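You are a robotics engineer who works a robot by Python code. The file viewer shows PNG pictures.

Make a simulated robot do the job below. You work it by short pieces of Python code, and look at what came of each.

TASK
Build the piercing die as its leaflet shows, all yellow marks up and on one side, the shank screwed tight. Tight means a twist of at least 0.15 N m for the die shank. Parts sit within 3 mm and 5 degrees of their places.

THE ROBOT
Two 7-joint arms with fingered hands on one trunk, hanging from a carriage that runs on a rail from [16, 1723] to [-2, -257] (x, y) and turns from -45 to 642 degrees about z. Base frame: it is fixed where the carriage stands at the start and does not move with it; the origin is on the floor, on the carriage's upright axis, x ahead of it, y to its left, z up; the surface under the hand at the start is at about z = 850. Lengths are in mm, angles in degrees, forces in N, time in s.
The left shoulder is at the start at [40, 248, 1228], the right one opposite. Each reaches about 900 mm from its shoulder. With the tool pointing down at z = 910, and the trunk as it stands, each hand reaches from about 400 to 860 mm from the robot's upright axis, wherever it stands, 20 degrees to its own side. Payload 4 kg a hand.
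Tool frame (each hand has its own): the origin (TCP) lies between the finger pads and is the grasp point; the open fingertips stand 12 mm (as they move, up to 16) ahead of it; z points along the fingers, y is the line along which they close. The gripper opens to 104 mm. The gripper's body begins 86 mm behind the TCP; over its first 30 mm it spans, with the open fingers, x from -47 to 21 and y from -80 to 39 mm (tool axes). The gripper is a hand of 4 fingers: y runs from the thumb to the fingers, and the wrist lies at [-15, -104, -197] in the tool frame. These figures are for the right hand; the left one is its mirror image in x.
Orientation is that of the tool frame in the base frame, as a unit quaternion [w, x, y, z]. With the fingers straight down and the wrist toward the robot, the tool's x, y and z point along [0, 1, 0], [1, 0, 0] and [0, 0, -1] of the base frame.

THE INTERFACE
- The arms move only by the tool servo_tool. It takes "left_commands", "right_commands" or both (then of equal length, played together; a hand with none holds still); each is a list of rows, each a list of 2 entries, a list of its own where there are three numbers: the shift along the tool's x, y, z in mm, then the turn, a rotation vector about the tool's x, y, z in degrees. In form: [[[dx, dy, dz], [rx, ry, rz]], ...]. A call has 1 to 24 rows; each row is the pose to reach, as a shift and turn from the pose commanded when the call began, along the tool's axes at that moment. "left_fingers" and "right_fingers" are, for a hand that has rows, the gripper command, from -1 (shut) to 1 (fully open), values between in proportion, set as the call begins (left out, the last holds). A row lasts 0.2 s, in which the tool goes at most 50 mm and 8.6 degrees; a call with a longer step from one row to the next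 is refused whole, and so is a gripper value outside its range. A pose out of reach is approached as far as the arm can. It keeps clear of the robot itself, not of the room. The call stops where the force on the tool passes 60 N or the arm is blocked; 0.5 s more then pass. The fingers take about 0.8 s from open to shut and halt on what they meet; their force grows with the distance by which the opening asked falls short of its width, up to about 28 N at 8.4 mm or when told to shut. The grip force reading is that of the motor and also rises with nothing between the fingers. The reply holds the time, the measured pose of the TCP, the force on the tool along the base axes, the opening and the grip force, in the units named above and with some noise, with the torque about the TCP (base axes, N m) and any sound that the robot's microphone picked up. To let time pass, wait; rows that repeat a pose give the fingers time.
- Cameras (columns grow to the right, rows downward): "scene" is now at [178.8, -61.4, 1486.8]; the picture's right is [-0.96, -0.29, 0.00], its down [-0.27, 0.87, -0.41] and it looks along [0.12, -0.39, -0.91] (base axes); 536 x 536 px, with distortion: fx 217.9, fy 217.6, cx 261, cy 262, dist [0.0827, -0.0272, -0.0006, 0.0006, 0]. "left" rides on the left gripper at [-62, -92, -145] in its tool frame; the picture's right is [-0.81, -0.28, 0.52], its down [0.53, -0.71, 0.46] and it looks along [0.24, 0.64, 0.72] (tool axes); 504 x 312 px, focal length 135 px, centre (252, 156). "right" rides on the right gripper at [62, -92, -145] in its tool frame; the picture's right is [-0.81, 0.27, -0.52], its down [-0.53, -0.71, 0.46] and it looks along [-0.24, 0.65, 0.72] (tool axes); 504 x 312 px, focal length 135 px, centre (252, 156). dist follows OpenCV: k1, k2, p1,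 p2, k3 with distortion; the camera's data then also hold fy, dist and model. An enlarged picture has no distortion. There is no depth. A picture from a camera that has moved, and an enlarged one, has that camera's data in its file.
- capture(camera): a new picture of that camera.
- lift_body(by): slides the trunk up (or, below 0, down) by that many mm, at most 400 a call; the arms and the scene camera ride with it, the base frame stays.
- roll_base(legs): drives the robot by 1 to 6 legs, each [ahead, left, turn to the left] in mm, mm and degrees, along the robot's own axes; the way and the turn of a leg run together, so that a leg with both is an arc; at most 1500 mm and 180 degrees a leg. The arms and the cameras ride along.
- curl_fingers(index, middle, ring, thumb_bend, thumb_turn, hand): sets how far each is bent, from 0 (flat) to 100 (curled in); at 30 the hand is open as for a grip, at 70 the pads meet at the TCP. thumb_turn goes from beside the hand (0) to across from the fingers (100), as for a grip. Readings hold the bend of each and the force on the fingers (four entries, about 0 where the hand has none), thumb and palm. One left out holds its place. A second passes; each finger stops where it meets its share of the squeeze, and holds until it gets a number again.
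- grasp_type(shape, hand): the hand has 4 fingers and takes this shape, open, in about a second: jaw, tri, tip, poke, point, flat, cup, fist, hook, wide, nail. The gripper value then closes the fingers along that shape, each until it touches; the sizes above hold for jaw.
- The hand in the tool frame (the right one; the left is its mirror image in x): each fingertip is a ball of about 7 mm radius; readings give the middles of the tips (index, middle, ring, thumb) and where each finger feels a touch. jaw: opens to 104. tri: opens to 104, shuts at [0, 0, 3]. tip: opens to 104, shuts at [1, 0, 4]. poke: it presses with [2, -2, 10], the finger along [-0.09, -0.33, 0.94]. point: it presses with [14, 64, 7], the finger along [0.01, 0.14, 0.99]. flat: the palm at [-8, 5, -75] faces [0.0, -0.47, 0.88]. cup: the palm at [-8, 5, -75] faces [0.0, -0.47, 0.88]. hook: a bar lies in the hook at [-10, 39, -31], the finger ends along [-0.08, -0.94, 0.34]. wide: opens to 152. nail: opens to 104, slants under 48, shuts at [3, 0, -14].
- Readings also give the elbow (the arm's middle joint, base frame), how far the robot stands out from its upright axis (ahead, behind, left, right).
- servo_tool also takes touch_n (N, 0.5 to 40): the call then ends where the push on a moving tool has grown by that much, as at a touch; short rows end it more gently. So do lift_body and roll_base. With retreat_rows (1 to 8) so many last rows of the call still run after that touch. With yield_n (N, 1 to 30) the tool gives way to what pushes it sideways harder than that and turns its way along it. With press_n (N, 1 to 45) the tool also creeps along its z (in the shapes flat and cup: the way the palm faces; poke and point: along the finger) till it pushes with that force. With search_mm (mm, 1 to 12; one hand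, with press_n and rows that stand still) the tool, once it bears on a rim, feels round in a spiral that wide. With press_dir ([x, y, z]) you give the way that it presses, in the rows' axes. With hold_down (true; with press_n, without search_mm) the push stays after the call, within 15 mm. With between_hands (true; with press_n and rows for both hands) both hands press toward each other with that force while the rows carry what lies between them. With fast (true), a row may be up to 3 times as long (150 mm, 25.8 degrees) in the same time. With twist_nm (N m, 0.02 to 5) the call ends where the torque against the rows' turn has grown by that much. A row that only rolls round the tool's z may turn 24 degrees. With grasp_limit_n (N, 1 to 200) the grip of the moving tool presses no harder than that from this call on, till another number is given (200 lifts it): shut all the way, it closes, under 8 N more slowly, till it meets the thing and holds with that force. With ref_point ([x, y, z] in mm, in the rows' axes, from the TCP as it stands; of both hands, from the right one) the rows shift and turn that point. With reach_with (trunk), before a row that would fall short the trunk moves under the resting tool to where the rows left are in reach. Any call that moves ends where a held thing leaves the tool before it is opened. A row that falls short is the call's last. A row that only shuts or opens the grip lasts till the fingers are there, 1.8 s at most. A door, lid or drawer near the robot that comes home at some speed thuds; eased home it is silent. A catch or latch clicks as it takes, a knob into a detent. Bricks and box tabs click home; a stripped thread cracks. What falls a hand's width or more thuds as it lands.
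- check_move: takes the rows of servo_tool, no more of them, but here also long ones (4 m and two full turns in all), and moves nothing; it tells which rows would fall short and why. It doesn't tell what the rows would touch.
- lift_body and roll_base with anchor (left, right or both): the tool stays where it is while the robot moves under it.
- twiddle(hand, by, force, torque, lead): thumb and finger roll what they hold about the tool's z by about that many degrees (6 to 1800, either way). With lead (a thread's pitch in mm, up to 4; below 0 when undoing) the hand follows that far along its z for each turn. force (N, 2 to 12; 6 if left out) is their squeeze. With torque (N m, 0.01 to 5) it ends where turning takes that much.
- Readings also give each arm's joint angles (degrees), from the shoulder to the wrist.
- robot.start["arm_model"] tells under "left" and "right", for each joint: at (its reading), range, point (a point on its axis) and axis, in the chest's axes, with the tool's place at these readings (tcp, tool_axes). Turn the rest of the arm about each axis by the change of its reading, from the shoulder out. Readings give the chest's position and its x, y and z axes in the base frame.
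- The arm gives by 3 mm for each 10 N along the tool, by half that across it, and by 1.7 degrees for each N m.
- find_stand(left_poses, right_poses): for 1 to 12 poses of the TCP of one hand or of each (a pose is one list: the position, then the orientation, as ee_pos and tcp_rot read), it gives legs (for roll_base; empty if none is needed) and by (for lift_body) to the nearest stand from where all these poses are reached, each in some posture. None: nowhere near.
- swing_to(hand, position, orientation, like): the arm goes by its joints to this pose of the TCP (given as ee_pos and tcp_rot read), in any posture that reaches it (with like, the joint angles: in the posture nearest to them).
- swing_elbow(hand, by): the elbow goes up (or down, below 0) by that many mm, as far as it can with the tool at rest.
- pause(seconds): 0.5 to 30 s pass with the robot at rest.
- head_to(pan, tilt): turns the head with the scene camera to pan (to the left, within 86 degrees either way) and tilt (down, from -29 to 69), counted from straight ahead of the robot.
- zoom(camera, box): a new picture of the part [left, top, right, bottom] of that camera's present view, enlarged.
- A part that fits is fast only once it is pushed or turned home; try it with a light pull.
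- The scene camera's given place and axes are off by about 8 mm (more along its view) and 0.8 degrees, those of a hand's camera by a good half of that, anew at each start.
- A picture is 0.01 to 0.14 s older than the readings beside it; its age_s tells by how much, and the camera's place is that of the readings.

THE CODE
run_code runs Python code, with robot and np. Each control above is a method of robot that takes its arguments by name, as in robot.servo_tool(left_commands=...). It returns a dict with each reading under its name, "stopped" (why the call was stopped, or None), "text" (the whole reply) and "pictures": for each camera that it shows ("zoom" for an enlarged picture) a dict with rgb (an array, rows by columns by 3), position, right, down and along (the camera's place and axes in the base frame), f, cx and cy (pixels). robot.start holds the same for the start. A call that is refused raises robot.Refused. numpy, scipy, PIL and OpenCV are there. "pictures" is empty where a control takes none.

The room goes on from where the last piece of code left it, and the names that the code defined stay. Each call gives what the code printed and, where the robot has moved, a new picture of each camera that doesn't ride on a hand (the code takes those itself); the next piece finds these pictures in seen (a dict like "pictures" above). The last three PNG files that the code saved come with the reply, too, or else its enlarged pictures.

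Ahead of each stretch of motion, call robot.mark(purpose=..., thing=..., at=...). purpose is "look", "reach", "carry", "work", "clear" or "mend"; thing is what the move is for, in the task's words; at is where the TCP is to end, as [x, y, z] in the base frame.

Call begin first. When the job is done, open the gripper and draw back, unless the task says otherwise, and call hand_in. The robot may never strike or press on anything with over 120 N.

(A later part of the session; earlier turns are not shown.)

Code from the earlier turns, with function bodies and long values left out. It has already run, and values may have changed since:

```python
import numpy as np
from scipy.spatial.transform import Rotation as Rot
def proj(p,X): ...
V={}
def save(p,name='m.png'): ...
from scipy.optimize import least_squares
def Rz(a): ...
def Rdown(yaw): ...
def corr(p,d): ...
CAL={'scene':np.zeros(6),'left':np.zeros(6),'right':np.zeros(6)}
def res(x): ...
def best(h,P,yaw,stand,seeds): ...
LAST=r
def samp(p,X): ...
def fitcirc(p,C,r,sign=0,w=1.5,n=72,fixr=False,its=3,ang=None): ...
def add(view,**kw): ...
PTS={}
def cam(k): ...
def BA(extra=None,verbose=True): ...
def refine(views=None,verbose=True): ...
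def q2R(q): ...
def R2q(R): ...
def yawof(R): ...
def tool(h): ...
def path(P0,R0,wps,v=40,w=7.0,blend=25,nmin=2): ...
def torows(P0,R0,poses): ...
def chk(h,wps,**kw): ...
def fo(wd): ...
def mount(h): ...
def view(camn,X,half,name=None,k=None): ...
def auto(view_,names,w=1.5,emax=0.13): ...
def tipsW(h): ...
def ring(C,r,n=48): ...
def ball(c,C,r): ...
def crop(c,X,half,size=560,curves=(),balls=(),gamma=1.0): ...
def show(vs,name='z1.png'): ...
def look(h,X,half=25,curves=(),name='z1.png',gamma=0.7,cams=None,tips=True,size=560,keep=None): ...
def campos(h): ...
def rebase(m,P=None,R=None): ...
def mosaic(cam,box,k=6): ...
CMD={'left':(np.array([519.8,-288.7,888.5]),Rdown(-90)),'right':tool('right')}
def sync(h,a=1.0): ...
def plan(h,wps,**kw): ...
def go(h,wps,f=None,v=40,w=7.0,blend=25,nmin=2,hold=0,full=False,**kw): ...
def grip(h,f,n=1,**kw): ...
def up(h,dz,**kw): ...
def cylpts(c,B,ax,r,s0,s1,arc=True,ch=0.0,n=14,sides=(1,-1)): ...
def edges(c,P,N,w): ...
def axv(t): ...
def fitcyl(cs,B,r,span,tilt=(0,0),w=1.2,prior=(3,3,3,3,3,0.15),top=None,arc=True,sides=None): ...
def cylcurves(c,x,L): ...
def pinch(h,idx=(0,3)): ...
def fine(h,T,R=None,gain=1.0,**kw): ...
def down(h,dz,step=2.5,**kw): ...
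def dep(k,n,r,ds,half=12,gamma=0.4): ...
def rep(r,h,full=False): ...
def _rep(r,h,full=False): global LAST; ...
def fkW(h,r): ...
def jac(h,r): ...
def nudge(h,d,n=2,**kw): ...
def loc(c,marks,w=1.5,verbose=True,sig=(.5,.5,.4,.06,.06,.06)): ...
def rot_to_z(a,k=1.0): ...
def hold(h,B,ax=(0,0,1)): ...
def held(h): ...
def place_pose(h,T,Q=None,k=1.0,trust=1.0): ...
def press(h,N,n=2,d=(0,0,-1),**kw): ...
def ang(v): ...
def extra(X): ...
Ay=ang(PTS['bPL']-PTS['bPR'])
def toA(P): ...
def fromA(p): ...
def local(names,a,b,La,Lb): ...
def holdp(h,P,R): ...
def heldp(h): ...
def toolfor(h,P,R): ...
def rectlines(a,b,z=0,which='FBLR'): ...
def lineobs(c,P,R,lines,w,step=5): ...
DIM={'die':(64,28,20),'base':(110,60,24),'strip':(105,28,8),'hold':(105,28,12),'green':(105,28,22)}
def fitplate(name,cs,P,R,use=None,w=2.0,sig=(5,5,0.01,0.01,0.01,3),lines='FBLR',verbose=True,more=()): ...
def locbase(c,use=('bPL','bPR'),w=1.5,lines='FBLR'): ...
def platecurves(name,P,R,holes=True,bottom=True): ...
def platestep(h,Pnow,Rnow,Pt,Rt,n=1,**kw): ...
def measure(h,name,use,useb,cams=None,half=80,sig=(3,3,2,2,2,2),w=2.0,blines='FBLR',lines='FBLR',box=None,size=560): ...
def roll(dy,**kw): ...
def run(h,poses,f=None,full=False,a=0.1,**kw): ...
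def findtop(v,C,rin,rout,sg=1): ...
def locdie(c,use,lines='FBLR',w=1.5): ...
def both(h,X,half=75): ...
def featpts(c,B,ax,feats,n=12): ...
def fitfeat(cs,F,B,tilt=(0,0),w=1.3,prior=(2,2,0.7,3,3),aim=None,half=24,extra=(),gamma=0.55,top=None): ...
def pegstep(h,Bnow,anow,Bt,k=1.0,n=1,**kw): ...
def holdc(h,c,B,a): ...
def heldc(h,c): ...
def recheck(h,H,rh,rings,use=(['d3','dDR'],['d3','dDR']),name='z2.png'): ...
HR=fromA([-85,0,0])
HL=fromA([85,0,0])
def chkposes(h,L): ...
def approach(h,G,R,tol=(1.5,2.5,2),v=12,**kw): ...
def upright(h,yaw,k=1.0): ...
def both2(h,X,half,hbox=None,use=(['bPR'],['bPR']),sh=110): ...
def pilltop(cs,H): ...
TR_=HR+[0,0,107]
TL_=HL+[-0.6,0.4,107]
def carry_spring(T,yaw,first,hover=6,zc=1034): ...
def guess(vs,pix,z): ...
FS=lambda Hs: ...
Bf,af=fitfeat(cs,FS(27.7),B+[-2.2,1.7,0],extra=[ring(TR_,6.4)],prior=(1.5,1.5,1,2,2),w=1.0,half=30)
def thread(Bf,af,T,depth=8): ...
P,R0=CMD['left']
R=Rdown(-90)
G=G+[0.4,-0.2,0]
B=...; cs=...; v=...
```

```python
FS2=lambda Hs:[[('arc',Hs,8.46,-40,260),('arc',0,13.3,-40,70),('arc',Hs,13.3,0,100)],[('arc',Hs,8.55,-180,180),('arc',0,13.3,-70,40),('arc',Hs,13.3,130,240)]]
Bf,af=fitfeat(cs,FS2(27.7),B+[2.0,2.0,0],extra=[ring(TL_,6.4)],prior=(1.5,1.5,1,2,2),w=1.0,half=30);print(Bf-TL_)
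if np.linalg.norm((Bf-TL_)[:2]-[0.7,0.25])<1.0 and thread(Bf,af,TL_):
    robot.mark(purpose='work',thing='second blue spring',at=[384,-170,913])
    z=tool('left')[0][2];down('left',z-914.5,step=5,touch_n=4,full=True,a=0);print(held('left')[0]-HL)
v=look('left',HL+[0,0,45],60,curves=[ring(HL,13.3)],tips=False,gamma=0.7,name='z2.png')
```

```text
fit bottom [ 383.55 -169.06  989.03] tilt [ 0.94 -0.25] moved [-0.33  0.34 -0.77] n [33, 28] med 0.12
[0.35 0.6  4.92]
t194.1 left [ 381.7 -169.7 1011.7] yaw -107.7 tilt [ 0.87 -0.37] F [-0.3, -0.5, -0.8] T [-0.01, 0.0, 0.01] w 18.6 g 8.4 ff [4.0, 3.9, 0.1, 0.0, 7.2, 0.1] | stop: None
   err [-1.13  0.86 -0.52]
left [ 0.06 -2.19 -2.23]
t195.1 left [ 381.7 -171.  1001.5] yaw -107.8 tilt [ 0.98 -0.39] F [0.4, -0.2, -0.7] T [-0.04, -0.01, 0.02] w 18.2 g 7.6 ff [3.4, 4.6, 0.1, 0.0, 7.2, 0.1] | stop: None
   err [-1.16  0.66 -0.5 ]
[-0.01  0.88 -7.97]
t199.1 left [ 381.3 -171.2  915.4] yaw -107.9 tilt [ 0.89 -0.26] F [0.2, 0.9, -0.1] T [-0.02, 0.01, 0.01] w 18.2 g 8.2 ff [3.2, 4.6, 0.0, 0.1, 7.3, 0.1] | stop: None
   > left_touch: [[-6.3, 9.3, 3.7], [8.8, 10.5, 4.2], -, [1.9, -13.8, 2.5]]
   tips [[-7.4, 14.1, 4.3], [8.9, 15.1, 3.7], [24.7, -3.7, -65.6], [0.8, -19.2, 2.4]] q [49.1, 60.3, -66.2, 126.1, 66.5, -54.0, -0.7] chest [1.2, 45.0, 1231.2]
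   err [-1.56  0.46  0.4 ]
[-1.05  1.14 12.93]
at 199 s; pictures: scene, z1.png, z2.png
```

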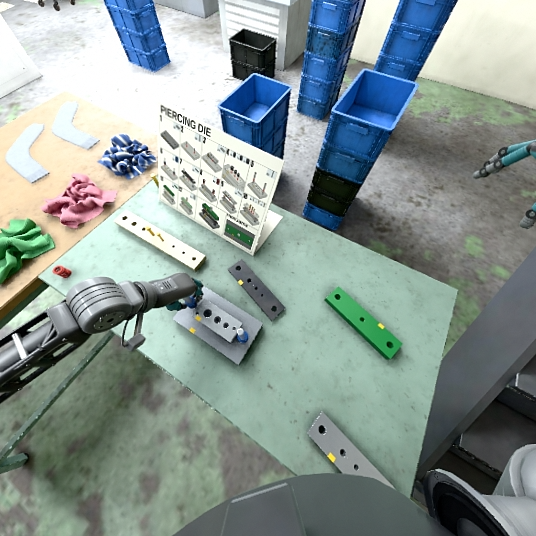

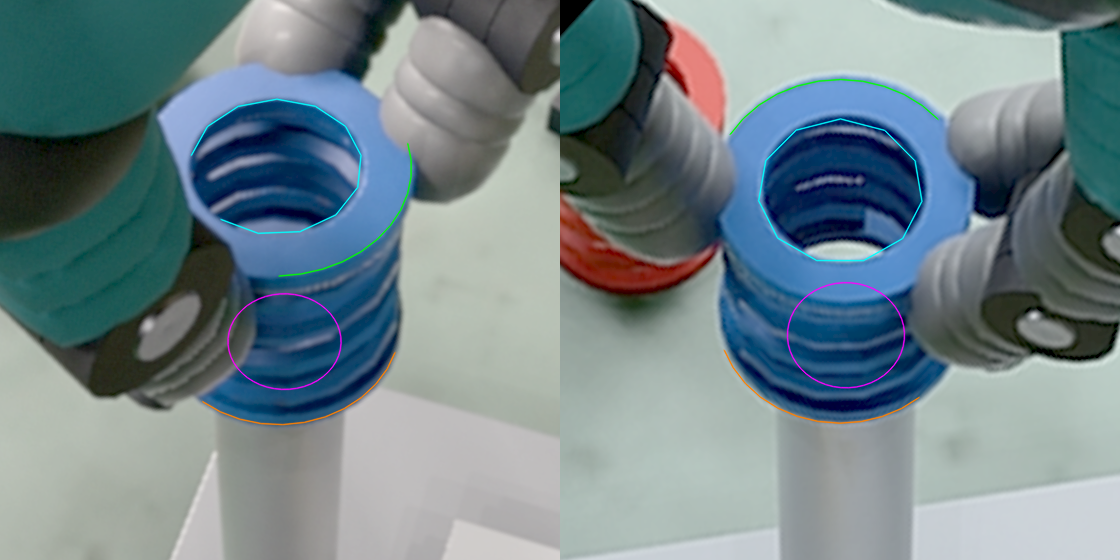

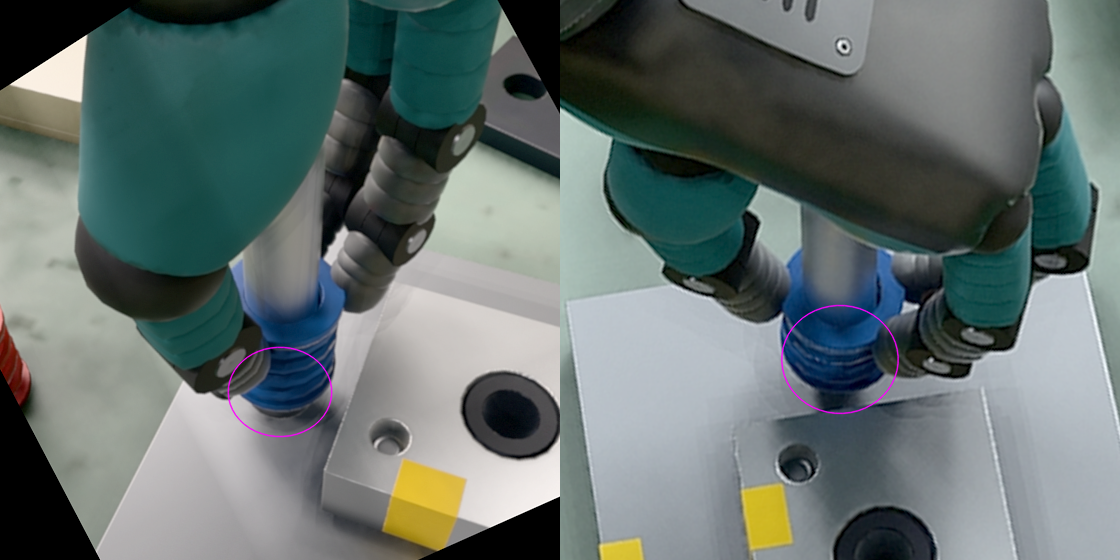

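```python
robot.mark(purpose='clear',thing='second blue spring',at=[382,-171,1015])
grip('left',fo(44))
P,R0=CMD['left']
go('left',[(P+[0,0,95],None)],v=35,a=0)
def thick(name,view_,P,R,t0):
    c=cam(view_);a,b,_=DIM[name]
    out=[]
    for z in (0,-t0):
        L,Q,N=lineobs(c,P,R,[(np.array([10.,b,z]),np.array([100.,b,z]))],1.8,step=4)
        o=c['position'];d=Q-o;n=R[:,1];X=o+d*(((P+R@[0,b,0])-o)@n/(d@n))[:,None];out.append(np.median(X[:,2]))
    print(name,view_,out,out[0]-out[1])
Ps=(PTS['stPL']+PTS['stPR'])/2;Rs=Rz(ang(PTS['stPL']-PTS['stPR']))
for k in ('l2','l3'): thick('strip',k,Ps,Rs,9.5)
Ys=ang(PTS['stPL']-PTS['stPR'])-90
chkposes('left',[([330,-260,1015],-108),([263,-309,1000],Ys),([263,-309,863],Ys),([263,-309,1010],Ys),([299,-169,1010],-90.5),([299,-169,915],-90.5)])
```

```text
t200.4 left [ 381.4 -171.2  915.6] yaw -107.8 tilt [ 0.98 -0.39] F [-0.2, 0.6, -0.4] T [0.01, 0.02, 0.03] w 44.3 g 0.1 ff [0.0, 0.1, 0.1, 0.0, 0.0, 0.0] | stop: None
   tips [[-7.6, 28.6, 4.1], [9.0, 29.1, 4.1], [24.5, -7.6, -55.7], [-1.1, -29.8, 3.0]] q [49.1, 60.3, -66.2, 126.1, 66.5, -54.0, -0.7] chest [1.2, 45.0, 1231.2]
   err [-1.46  0.46  0.6 ]
t201.7 left [ 380.1 -172.3 1010.4] yaw -107.8 tilt [ 0.89 -0.26] F [0.4, -0.6, 0.3] T [-0.02, 0.0, -0.01] w 44.5 g 0.0 ff [0.1, 0.0, 0.0, 0.1, 0.0, 0.0] | stop: None
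   err [-2.76 -0.64  0.4 ]
strip l2 [np.float64(861.9421119599842), np.float64(853.0435893496978)] 8.898522610286477
strip l3 [np.float64(862.199450235101), np.float64(853.0211849000999)] 9.178265335001129
every row is in reach
left fingertips at the last pose, as now bent (base frame): [[290.0, -198.0, 910.0], [307.0, -197.0, 911.0], [323.0, -161.0, 970.0], [299.0, -138.0, 911.0]]
at 202 s; pictures: scene
```

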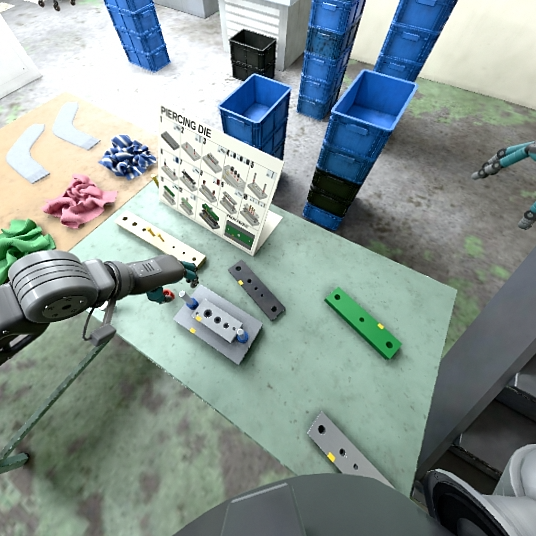

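```python
sync('left',0.4)
DIM['strip']=(105,28,9)
R=Rdown(Ys);G=Ps+Rs@[-0.2,0,0]-R@[0.2,-0.4,0];G[2]=864
robot.mark(purpose='reach',thing='stripper plate',at=[float(x) for x in G])
P=CMD['left'][0]
go('left',[([G[0]+8,G[1]+10,1012],R),(G+[0,0,90],None),(G+[0,0,22],None)],f=fo(70),v=40,blend=25,full=True,a=0.2)
m=mosaic('left',[200,95,400,260],k=5);c=corr(m,CAL['left'])
Ps2,Rs2=fitplate('strip',[c],Ps,Rs,use=[['st2','st3','stPR']],sig=(3,3,1,0.01,0.01,1))
print(Ps2-Ps,ang(Rs2[:,0])-ang(Rs[:,0]),R.T@(Ps2-tool('left')[0]))
show([crop(c,Ps,110,size=800,curves=platecurves('strip',Ps2,Rs2),gamma=0.6)])
```

```text
t204.2 left [ 264.2 -307.9  884.9] yaw -108.5 tilt [0.36 0.06] F [1.0, 0.5, 0.1] T [0.02, 0.01, -0.01] w 70.1 g 0.2 ff [0.0, 0.0, 0.1, 0.0, 0.1, 0.0] | stop: None
   tips [[-9.0, 41.6, 3.4], [8.6, 41.3, 3.7], [24.5, -7.6, -55.7], [0.0, -42.8, 2.7]] q [54.5, 28.2, -76.2, 109.1, 50.3, -59.8, 14.7] chest [0.1, 44.9, 1232.0]
   err [ 1.28  1.66 -1.1 ]
strip [ 263.81 -308.39  860.6 ] A [ -33.62 -139.51  -16.51] yaw -18.07 tilt [ 0. -0.] used ['lst2', 'lst3', 'lstPR'] holeres 0.31 edges [84] med 0.08
[ 0.38  0.92 -1.79] -0.030852725109301815 [-0.21  0.59 24.3 ]
at 204 s; pictures: scene, z1.png
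```

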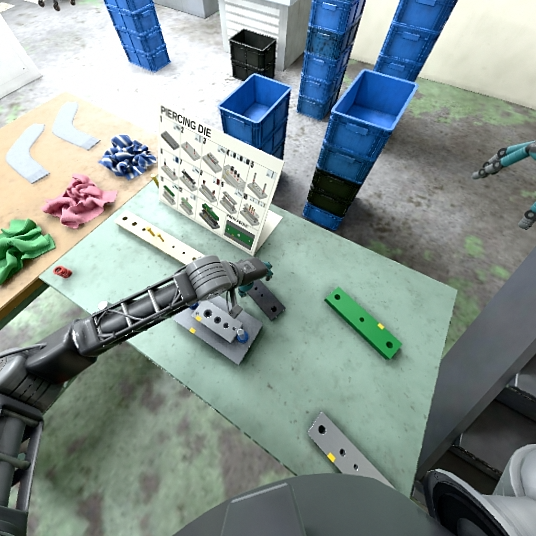

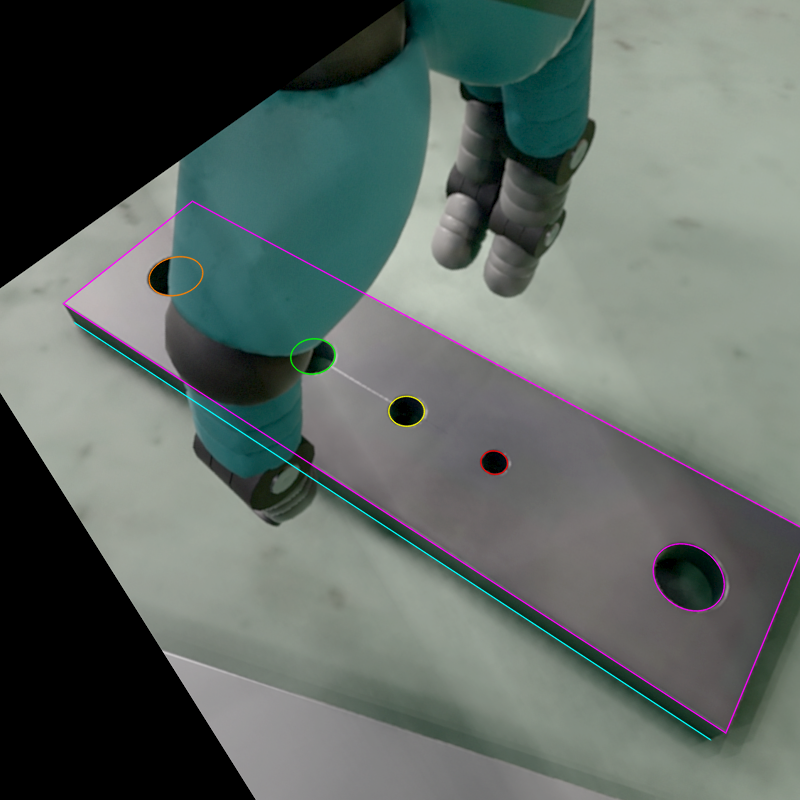

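```python
press('left',7,n=15)
m=mosaic('left',[200,95,400,260],k=5);c=corr(m,CAL['left'])
Ps3,Rs3=fitplate('strip',[c],Ps,Rs,use=[['st2','st3','stPR']],sig=(3,3,2,0.3,0.3,1))
P,R=tool('left');print(R.T@(Ps3-P))
show([crop(c,Ps,60,size=700,curves=platecurves('strip',Ps3,Rs3),gamma=0.6)])
```

```text
t207.8 left [ 264.  -308.6  862.7] yaw -108.5 tilt [ 0.34 -0.06] F [0.2, 1.7, 8.3] T [0.18, -0.02, 0.01] w 62.3 g 7.7 ff [2.5, 0.0, 0.0, 0.0, 6.3, 0.1] | stop: None
   > left_touch: [[-12.9, 41.1, 11.8], -, -, [-4.6, -42.3, 11.0]]
   tips [[-9.1, 37.9, 3.3], [9.4, 36.2, 2.8], [24.7, -6.5, -57.6], [-0.2, -38.1, 3.6]] q [52.5, 27.9, -77.2, 107.1, 48.4, -57.4, 13.8] chest [0.3, 44.9, 1232.0]
   (resync, err [  0.82   0.63 -23.08] )
strip [ 263.36 -308.43  862.67] A [ -34.07 -139.55  -14.44] yaw -18.11 tilt [-0.13 -0.43] used ['lst2', 'lst3', 'lstPR'] holeres 0.27 edges [77] med 0.08
[-0.66  0.04  0.03]
at 208 s; pictures: scene, z1.png
```

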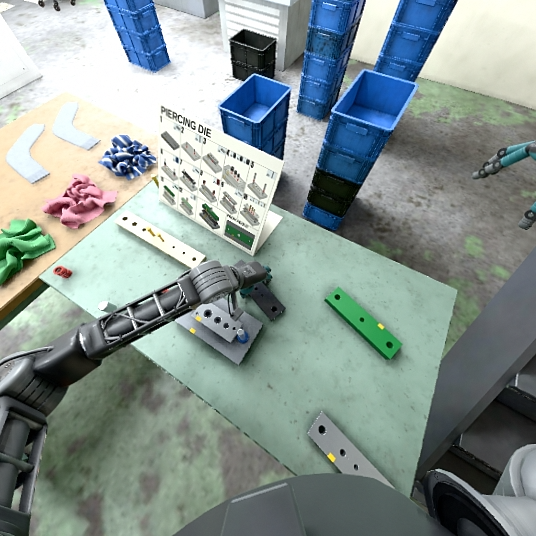

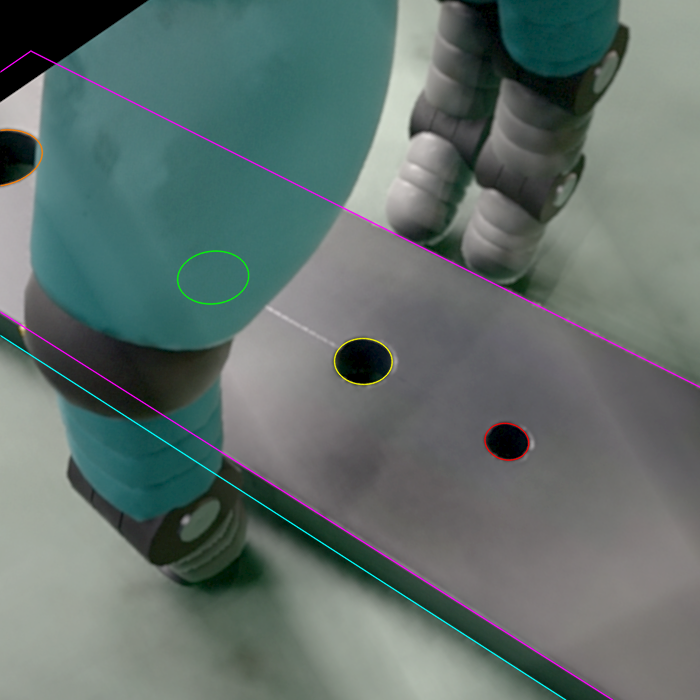

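```python
press('left',5,n=6,f=-1,grasp_limit_n=200)
robot.mark(purpose='carry',thing='stripper plate',at=[299,-169,915])
P,R=CMD['left']
run('left',[(P+[0,0,z],R) for z in (3,8,15,22)],full=True,a=0)
m=mosaic('left',[200,95,400,260],k=5);c=corr(m,CAL['left'])
Ps4,Rs4=fitplate('strip',[c],Ps3+[0,0,tool('left')[0][2]-862.7-1],Rs3,use=[['st2','st3','stPR']],sig=(3,3,2,3,3,2),w=3)
P,R=tool('left');print(R.T@(Ps4-P))
show([crop(c,Ps4,110,size=800,curves=platecurves('strip',Ps4,Rs4),gamma=0.6)])
```

```text
t209.1 left [ 264.8 -309.9  861.6] yaw -108.5 tilt [ 0.34 -0.06] F [0.5, 0.8, 6.2] T [0.05, -0.01, 0.02] w 44.4 g 28.1 ff [13.7, 14.6, 0.0, 0.1, 31.0, 0.0] | stop: None
   > left_touch: [[-9.0, 27.9, 5.2], [9.4, 27.4, 4.0], -, [-0.8, -29.7, 3.6]]
   tips [[-9.4, 32.0, 4.4], [7.6, 32.6, 3.8], [25.6, -4.9, -64.8], [0.0, -33.3, 3.2]] q [52.5, 27.9, -77.2, 107.0, 48.4, -57.4, 13.8] chest [0.3, 44.8, 1232.0]
   (resync, err [ 0.8 -1.3 -1.1] )
t210.5 left [ 263.2 -308.3  881.4] yaw -108.5 tilt [0.24 0.08] F [0.1, -0.6, -9.1] T [0.06, -0.03, 0.03] w 43.7 g 27.9 ff [12.3, 13.9, 0.0, 0.0, 26.4, 0.0] | stop: None
   > left_touch: [[-9.2, 27.5, 4.0], [7.5, 28.6, 3.5], -, [-1.3, -27.2, 2.9]]
   tips [[-9.4, 32.0, 4.4], [7.6, 32.6, 3.8], [25.6, -4.9, -64.8], [-1.1, -33.0, 3.0]] q [53.8, 28.1, -76.0, 108.8, 49.8, -59.7, 14.4] chest [-0.2, 45.3, 1232.0]
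   err [-1.6  1.6 -2.2]
strip [ 262.26 -307.61  880.34] A [ -35.18 -138.75    3.23] yaw -17.89 tilt [ 0.28 -0.3 ] used ['lst2', 'lst3', 'lstPR'] holeres 0.18 edges [71] med 0.05
[-1.12 -0.35  1.06]
at 211 s; pictures: scene, z1.png
```

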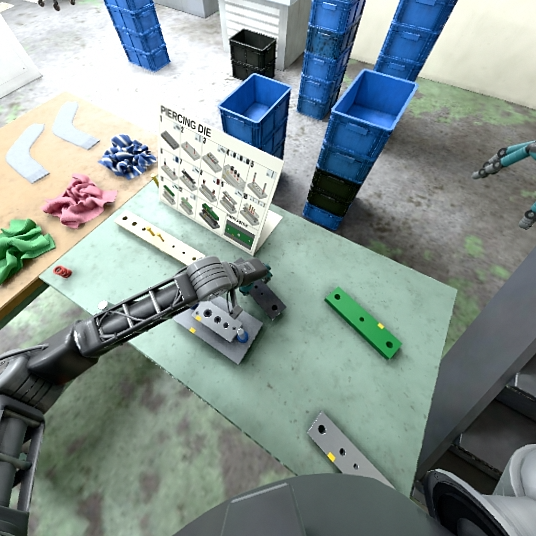

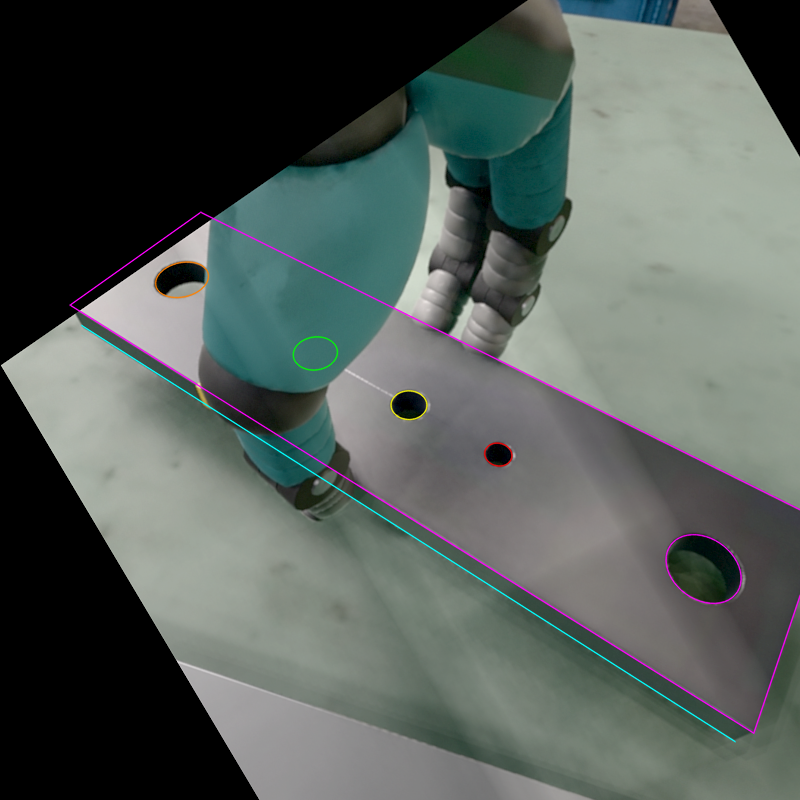

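```python
DIM['strip']=(105,28,10)
holdp('left',Ps4,Rs4)
Pn,Rn=toolfor('left',fromA([0,0,125]),Rz(Ay));P=CMD['left'][0]
go('left',[(P+[4,8,110],None),(P*0.6+Pn*0.4+[0,0,1012-(P[2]*0.6+Pn[2]*0.4)],None),(Pn+[0,-4,9],Rn),(Pn+[0,0,1.5],None)],v=22,w=4,blend=22,full=True,a=0)
def cams2(h):
    cs=[corr(mosaic(h,[190,95,430,275] if h=='left' else [74,95,314,275],k=5),CAL[h]),corr(view('scene',fromA([0,0,60]),150),CAL['scene'])]
    return [locbase(c,use=[],lines='FBLR') for c in cs]
cs=cams2('left');P,R=heldp('left');print(toA(P))
Pp,Rp=fitplate('strip',cs,P,R,use=[['st2','st3','stPR'],['stPL','st3','stPR']],sig=(3,3,2,2,2,2),w=2.5);holdp('left',Pp,Rp)
show([crop(c,fromA([0,0,110]),120,size=700,curves=platecurves('strip',Pp,Rp)+[ring(TL_,6.4),ring(TR_,6.4)],gamma=0.6) for c in cs])
```

```text
t212.5 left [ 270.  -293.3  993.2] yaw -108.6 tilt [ 0.42 -0.3 ] F [-0.6, -0.9, -0.1] T [0.04, 0.01, 0.01] w 10.8 g 0.0 ff [0.0, 0.1, 0.1, 0.1, 0.1, 0.0] | stop: stopped in row 8 (left hand): the held thing left the tool; the commanded pose is now the measured one
   > stopped in row 8 (left hand): the held thing left the tool; the commanded pose is now the measured one
   tips [[-9.1, 14.9, 3.5], [9.1, 11.8, 4.3], [24.8, -7.2, -54.7], [-0.5, -12.1, 3.2]] q [61.9, 30.6, -68.8, 117.6, 59.7, -70.3, 17.4] chest [0.4, 45.5, 1231.6]
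   (resync, err [ -29.9  -123.72  -11.48] )
base [ 299.59 -170.35  877.11] A [ 0.8  -1.12 -0.  ] yaw -0.09 tilt [-0.  0.] used [] holeres 0.00 edges [34] med 0.06
base [ 298.69 -169.28  876.64] A [-0.11 -0.06 -0.47] yaw 0.00 tilt [-0.03  0.01] used [] holeres 0.00 edges [105] med 0.09
[ -28.52 -123.68  115.02]
strip [ 268.17 -293.56  991.12] A [ -29.4  -124.64  114.01] yaw -17.46 tilt [ 0.04 -0.77] used ['sst3'] holeres 0.05 edges [29, 24] med 0.23
at 213 s; pictures: scene, z1.png
```

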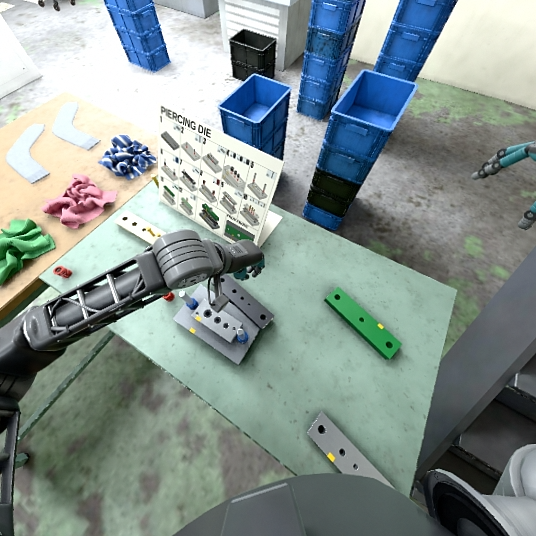

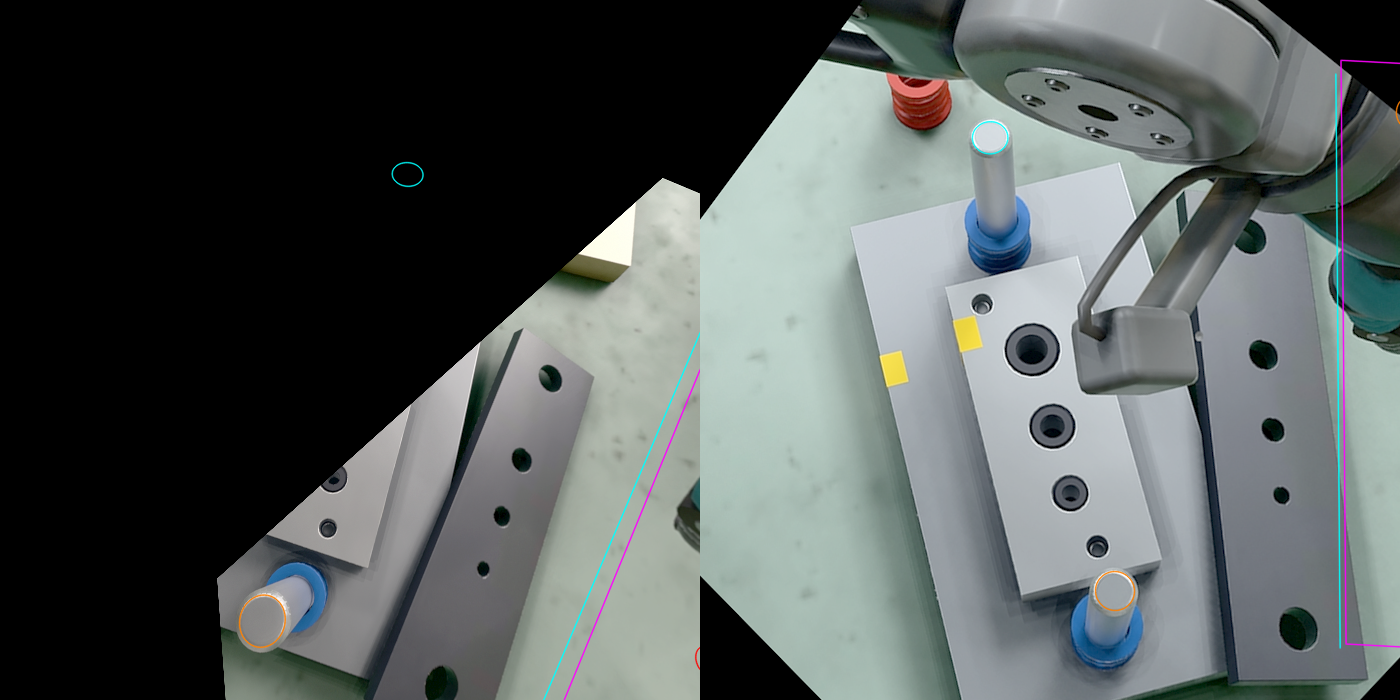

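```python
V['s20']=view('scene',[280,-230,880],170);save(V['s20'],'z1.png')
V['l20']=mosaic('left',[215,110,400,312],k=5);save(V['l20'],'z2.png')
print(V['s20']['rgb'].shape,V['l20']['rgb'].shape)
```

```text
(722, 723, 3) (1010, 925, 3)
at 213 s; pictures: z1.png, z2.png
```

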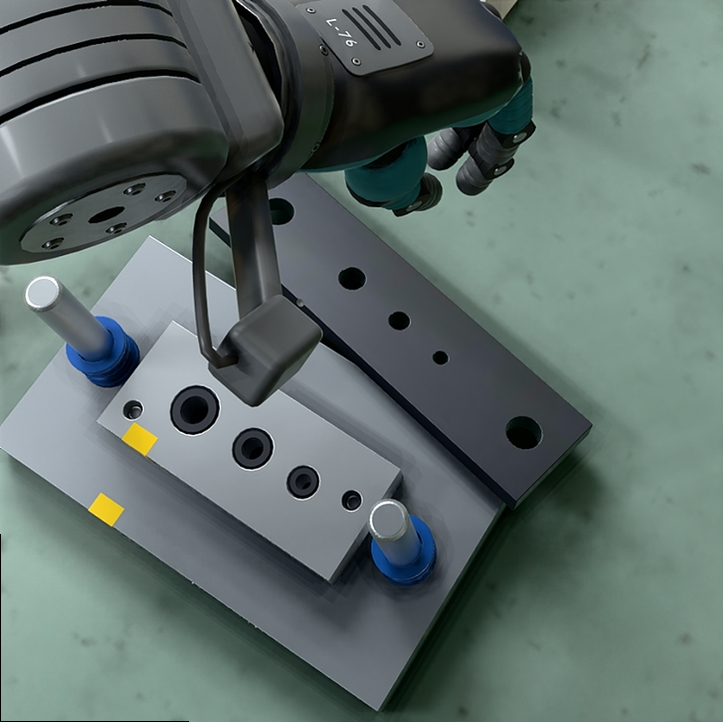

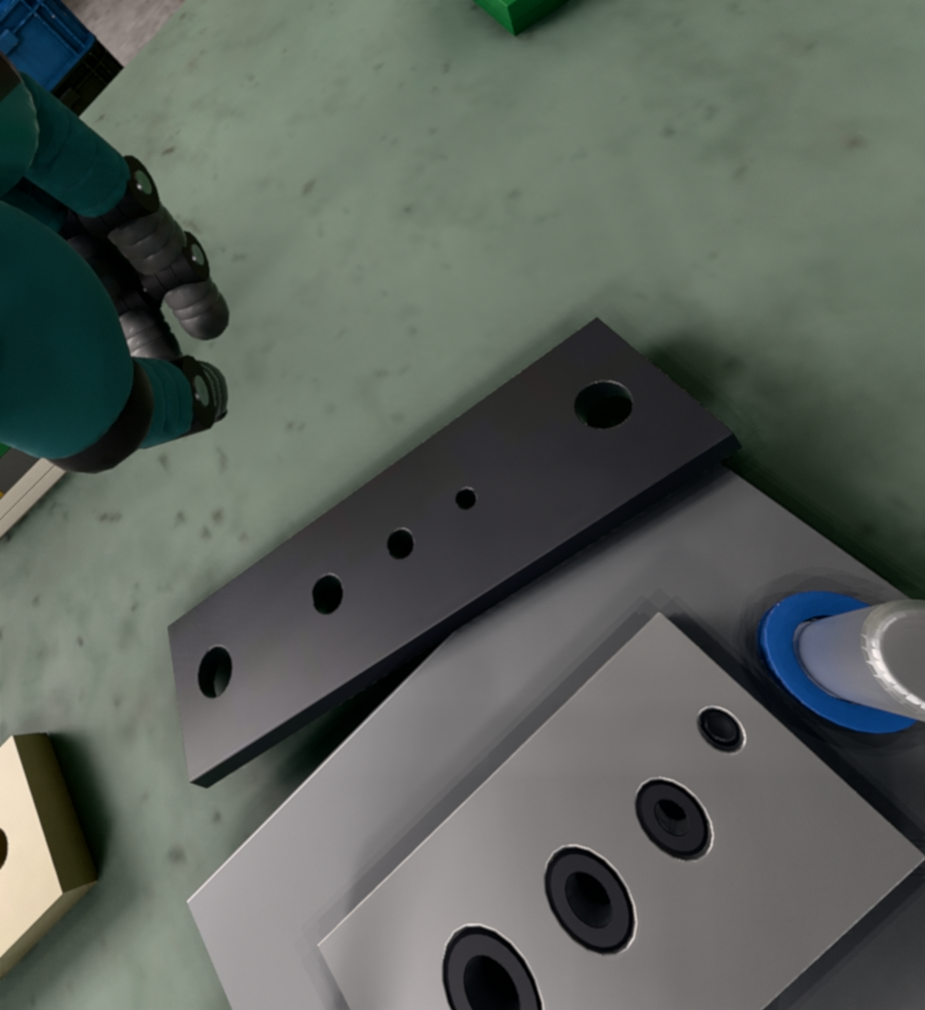

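```python
def fitpts(cs,obs,P,R,prior=None):
    def pose(x): return np.array(P)+x[:3],Rot.from_rotvec(np.radians(x[3:])).as_matrix()@R
    def f(x):
        p,r=pose(x)
        o=[(proj(c,p+r@np.array(L,float))[0]-uv) for c,ob in zip(cs,obs) for L,uv in ob]
        return np.r_[np.concatenate(o),x/np.array(prior if prior else [100]*6)]
    s=least_squares(f,np.zeros(6),loss='soft_l1');p,r=pose(s.x)
    print('pose',p,'x',r[:,0],'y',r[:,1],'z',r[:,2],'res',np.abs(s.fun[:-6]).max().round(1));return p,r
cs=[locbase(cam('l20'),use=[],lines='BLR'),locbase(cam('s20'),use=[],lines='FLR')]
Pf,Rf=fitpts(cs,[[((105,-28,0),(168,627)),((105,28,0),(191,781)),((-105,-28,0),(597,317)),((-105,28,0),(734,435)),((85,0,0),(215,671)),((30,0,0),(327,593)),((-3,0,0),(400,542)),((-31,0,0),(465,497)),((-85,0,0),(604,404))],
 [((-105,-28,0),(592,424)),((-105,28,0),(515,498)),((30,0,0),(351.5,279)),((-3,0,0),(399,321)),((-31,0,0),(440.5,357.5)),((-85,0,0),(524.5,432))]],[272,-257,875],Rz(-12))
for L in [(105,28,0),(105,28,-10),(105,-28,0),(105,-28,-10),(-105,28,0),(-105,28,-10),(-105,-28,0),(-105,-28,-10),(0,-28,0),(0,-28,-10),(0,28,0),(0,0,-5)]:print(L,Pf+Rf@L,toA(Pf+Rf@L))
```

```text
base [ 299.35 -170.52  876.06] A [ 0.56 -1.29 -1.05] yaw -0.04 tilt [ 0.01 -0.  ] used [] holeres 0.00 edges [43] med 0.05
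base [ 298.96 -169.32  876.04] A [ 0.16 -0.1  -1.07] yaw 0.00 tilt [0.03 0.02] used [] holeres 0.00 edges [84] med 0.04
pose [ 279.25 -258.48  877.55] x [ 0.98 -0.2  -0.07] y [0.21 0.92 0.32] z [ 0.   -0.33  0.94] res 2.9
(105, 28, 0) [ 387.8  -253.57  878.78] [ 89.82 -83.47   1.67]
(105, 28, -10) [ 387.76 -250.28  869.34] [ 89.75 -80.17  -7.77]
(105, -28, 0) [ 375.89 -305.25  860.78] [  78.43 -135.26  -16.33]
(105, -28, -10) [ 375.85 -301.95  851.34] [  78.35 -131.96  -25.77]
(-105, 28, 0) [ 182.6  -211.71  894.33] [-115.78  -43.63   17.22]
(-105, 28, -10) [ 182.56 -208.41  884.89] [-115.85  -40.33    7.78]
(-105, -28, 0) [ 170.7  -263.38  876.33] [-127.17  -95.42   -0.78]
(-105, -28, -10) [ 170.65 -260.08  866.89] [-127.25  -92.12  -10.22]
(0, -28, 0) [ 273.29 -284.32  868.56] [ -24.37 -115.34   -8.56]
(0, -28, -10) [ 273.25 -281.02  859.11] [ -24.45 -112.04  -18.  ]
(0, 28, 0) [ 285.2  -232.64  886.55] [-12.98 -63.55   9.44]
(0, 0, -5) [ 279.23 -256.83  872.83] [-18.71 -87.8   -4.28]
at 213 s; pictures: none, as the robot has not moved
```

```python
import inspect
print(CMD)
print({k:(v if k not in('text','pictures') else None) for k,v in LAST.items()} if isinstance(LAST,dict) else LAST)
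p=robot.capture(camera='scene')
print(p.keys())
```

```text
{'left': (array([ 270. , -293.3,  993.2]), array([[ 0.95, -0.32,  0.01],
       [-0.32, -0.95, -0.01],
       [ 0.01,  0.  , -1.  ]])), 'right': (array([ -85.6, -594.5, 1175. ]), array([[ 0.72,  0.7 ,  0.  ],
       [ 0.7 , -0.72,  0.  ],
       [ 0.  ,  0.  , -1.  ]]))}
{'stopped': 'stopped in row 8 (left hand): the held thing left the tool; the commanded pose is now the measured one', 'text': None, 'time': 212.5, 'left_ee_pos': [270.0, -293.3, 993.2], 'left_tcp_rot': [0.002, 0.987, -0.162, 0.004], 'left_wrist_force': [-0.6, -0.9, -0.1], 'left_torque': [0.04, 0.01, 0.01], 'left_gripper_width': 10.8, 'left_grasp_force': 0.0, 'left_shape': 'tri', 'left_bend': [64.0, 66.0, 95.0, 67.0, 100.0], 'left_finger forces': [0.0, 0.1, 0.1, 0.1, 0.1, 0.0], 'left_fingertips': [[-9.1, 14.9, 3.5], [9.1, 11.8, 4.3], [24.8, -7.2, -54.7], [-0.5, -12.1, 3.2]], 'left_joint angles': [61.9, 30.6, -68.8, 117.6, 59.7, -70.3, 17.4], 'left_elbow': [490.4, 95.7, 1106.5], 'right_ee_pos': [-86.5, -596.2, 1175.2], 'right_tcp_rot': [-0.001, 0.927, 0.375, 0.0], 'right_wrist_force': [0.1, 0.7, -1.2], 'right_torque': [0.02, 0.02, -0.03], 'right_gripper_width': 103.8, 'right_grasp_force': 0.1, 'right_shape': 'jaw', 'right_bend': [30.0, 30.0, 30.0, 30.0, 97.0], 'right_finger forces': [0.0, 0.1, 0.0, 0.1, 0.0, 0.0], 'right_fingertips': [[6.4, 58.1, 2.5], [-11.2, 59.1, 3.8], [-27.4, 59.0, -0.2], [0.3, -58.4, 2.5]], 'right_joint angles': [48.1, 121.3, -39.4, 118.3, 109.1, -54.5, 8.1], 'right_elbow': [-427.8, -285.4, 1355.9], "left joints allow a turn about the tool's z of": [190.0, -140.0], 'trunk travel left (down, up)': [-354.0, 409.0], 'robot x, y, heading': [-2.1, 44.4, -46.0], 'stands out': [484.0, 117.0, 461.0, 610.0], 'chest position': [0.4, 45.5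, 1231.6], 'chest axes': [[0.6959, -0.7181, 0.0001], [0.7181, 0.6959, -0.0003], [0.0002, 0.0003, 1.0]], 'head pan, tilt': [-12.1, 63.9], 'stopped in row 8 (left hand)': 'the held thing left the tool; the commanded pose is now the measured one', 'pictures': None}
dict_keys(['stopped', 'text', 'taken', 'pictures'])
at 213 s; pictures: none, as the robot has not moved
```

```python
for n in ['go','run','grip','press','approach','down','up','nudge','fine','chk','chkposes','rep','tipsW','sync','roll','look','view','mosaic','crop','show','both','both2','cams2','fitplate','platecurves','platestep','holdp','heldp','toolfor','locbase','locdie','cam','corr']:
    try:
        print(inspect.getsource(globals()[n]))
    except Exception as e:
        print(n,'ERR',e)
s=robot.capture(camera='scene')['pictures']['scene']
from PIL import Image
Image.fromarray(s['rgb']).resize((1072,1072),Image.LANCZOS).save('z0.png')
v=view('scene',np.array([280,-230,880.]),170)
print(type(v), v.keys() if isinstance(v,dict) else None)
```

```text
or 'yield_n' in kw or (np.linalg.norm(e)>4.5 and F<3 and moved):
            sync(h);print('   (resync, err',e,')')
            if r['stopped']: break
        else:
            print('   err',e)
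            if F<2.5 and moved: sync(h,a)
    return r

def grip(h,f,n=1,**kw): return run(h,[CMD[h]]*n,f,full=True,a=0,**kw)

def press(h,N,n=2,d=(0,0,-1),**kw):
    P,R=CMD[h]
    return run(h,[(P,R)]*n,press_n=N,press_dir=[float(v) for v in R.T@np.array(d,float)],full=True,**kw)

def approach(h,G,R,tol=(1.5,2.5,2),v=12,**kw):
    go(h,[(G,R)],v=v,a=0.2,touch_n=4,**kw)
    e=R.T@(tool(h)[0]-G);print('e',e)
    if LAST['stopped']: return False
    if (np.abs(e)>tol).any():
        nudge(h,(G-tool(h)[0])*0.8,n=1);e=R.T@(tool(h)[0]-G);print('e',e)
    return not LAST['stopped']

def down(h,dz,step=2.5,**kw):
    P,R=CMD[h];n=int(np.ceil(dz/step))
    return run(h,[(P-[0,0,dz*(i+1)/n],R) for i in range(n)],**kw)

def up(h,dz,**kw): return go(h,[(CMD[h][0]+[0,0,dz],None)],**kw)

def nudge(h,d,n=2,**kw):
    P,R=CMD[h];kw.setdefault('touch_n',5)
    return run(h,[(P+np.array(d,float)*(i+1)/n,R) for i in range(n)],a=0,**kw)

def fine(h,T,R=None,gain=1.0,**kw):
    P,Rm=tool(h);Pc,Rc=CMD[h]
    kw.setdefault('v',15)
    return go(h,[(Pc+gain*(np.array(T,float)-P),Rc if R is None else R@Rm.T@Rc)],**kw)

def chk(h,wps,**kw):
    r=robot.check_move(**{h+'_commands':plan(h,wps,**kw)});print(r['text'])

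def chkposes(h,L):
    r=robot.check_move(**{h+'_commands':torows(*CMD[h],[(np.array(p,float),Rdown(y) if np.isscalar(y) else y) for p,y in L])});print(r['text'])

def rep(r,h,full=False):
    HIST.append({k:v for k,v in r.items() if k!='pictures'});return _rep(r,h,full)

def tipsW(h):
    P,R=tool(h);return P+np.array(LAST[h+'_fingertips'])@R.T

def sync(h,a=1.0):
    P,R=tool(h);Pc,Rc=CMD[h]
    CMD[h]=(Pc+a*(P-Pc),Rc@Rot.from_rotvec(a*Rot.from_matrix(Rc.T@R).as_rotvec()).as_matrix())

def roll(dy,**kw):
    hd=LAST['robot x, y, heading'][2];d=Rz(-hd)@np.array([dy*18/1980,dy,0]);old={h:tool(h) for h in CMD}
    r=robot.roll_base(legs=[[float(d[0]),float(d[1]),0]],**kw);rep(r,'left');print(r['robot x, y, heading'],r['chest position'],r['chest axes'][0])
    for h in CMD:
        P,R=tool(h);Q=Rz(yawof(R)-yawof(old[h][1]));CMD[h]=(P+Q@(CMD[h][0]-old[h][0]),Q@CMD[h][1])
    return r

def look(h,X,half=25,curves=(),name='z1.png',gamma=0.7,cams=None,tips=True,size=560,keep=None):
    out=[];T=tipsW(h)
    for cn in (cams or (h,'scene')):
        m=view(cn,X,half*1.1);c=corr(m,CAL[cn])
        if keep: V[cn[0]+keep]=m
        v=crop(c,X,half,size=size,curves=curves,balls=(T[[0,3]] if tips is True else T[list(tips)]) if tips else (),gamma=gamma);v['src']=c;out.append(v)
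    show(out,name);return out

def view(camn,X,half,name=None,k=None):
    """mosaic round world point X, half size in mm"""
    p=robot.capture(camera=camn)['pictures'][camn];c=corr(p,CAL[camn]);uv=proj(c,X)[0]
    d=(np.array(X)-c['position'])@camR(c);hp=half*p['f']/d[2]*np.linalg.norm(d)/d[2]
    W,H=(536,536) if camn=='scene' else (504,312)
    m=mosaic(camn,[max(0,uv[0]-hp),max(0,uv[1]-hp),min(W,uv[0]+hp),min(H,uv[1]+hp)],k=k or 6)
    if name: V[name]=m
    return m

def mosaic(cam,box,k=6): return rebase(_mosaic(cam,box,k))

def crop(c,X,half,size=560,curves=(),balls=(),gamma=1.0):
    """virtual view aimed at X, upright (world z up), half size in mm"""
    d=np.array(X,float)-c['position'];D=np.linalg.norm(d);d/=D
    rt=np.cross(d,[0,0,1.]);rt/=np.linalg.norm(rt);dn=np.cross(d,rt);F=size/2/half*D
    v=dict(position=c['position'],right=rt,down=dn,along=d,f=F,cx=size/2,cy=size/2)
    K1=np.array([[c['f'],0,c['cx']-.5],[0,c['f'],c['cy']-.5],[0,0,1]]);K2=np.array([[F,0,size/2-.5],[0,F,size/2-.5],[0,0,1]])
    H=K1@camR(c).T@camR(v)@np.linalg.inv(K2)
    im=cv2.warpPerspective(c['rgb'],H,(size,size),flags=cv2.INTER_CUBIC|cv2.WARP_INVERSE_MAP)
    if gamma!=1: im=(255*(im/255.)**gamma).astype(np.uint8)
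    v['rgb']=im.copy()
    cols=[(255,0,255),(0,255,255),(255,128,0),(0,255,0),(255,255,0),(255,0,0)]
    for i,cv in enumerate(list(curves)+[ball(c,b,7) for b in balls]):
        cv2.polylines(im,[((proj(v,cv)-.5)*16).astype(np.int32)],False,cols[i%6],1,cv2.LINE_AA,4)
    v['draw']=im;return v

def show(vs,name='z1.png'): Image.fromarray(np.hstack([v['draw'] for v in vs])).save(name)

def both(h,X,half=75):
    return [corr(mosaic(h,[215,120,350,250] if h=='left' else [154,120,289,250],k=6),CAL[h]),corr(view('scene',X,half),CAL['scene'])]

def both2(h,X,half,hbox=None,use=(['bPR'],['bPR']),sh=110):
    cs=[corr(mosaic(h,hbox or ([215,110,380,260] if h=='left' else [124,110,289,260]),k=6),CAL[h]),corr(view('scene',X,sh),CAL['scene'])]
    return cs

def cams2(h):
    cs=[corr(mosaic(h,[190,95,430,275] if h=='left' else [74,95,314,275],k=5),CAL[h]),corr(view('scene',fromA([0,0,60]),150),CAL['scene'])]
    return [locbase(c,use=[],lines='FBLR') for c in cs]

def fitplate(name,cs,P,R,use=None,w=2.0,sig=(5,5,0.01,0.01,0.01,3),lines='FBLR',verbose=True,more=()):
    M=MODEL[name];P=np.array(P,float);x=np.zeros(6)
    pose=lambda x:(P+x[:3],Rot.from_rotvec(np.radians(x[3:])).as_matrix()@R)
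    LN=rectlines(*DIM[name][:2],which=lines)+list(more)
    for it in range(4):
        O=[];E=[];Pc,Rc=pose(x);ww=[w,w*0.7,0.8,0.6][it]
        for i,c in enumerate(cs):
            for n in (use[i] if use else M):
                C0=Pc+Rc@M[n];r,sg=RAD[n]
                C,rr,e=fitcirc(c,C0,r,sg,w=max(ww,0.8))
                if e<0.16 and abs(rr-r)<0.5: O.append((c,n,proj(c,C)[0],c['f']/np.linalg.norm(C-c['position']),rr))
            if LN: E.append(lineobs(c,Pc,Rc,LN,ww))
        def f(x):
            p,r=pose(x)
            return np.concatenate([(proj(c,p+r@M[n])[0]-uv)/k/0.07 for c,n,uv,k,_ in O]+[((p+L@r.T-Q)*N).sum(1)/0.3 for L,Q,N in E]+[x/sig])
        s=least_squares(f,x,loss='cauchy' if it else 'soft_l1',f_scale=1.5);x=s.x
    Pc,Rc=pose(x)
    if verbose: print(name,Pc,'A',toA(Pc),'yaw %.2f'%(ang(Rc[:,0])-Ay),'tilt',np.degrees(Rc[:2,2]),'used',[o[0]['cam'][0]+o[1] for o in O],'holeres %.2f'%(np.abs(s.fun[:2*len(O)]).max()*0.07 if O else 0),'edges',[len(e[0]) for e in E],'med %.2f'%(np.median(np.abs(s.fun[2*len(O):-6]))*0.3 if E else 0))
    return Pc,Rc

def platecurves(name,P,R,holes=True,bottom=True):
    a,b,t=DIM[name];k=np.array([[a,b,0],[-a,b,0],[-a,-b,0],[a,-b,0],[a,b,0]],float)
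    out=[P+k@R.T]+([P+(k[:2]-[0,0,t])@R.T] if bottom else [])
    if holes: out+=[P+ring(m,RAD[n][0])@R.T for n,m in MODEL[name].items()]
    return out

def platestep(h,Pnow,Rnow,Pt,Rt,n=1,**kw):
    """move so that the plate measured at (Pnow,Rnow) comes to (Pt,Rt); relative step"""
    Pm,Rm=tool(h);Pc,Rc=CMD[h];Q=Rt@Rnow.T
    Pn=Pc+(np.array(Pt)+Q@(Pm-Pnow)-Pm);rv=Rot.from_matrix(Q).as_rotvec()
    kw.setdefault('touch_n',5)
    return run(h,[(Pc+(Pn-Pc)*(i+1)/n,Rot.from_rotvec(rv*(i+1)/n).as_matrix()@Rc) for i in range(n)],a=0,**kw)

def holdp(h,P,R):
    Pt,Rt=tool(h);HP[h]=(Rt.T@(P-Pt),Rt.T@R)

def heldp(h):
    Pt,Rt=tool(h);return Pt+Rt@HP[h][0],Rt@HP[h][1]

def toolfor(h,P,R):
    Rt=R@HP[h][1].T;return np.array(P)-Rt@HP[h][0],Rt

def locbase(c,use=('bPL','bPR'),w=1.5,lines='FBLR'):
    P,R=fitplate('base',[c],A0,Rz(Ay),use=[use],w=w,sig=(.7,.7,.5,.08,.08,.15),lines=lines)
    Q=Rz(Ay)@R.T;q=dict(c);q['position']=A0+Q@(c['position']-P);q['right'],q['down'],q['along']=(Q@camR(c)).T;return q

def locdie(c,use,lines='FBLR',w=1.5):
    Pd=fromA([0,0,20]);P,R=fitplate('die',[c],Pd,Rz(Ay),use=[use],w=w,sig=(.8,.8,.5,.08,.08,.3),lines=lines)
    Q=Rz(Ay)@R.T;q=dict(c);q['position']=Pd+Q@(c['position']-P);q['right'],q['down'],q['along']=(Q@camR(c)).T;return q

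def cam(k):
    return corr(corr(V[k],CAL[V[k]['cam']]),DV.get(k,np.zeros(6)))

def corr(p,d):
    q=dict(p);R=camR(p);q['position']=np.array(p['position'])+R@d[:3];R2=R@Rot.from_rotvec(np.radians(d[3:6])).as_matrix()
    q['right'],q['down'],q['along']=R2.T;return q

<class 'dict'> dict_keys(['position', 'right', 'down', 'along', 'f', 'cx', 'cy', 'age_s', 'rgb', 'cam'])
at 213 s; pictures: z0.png
```

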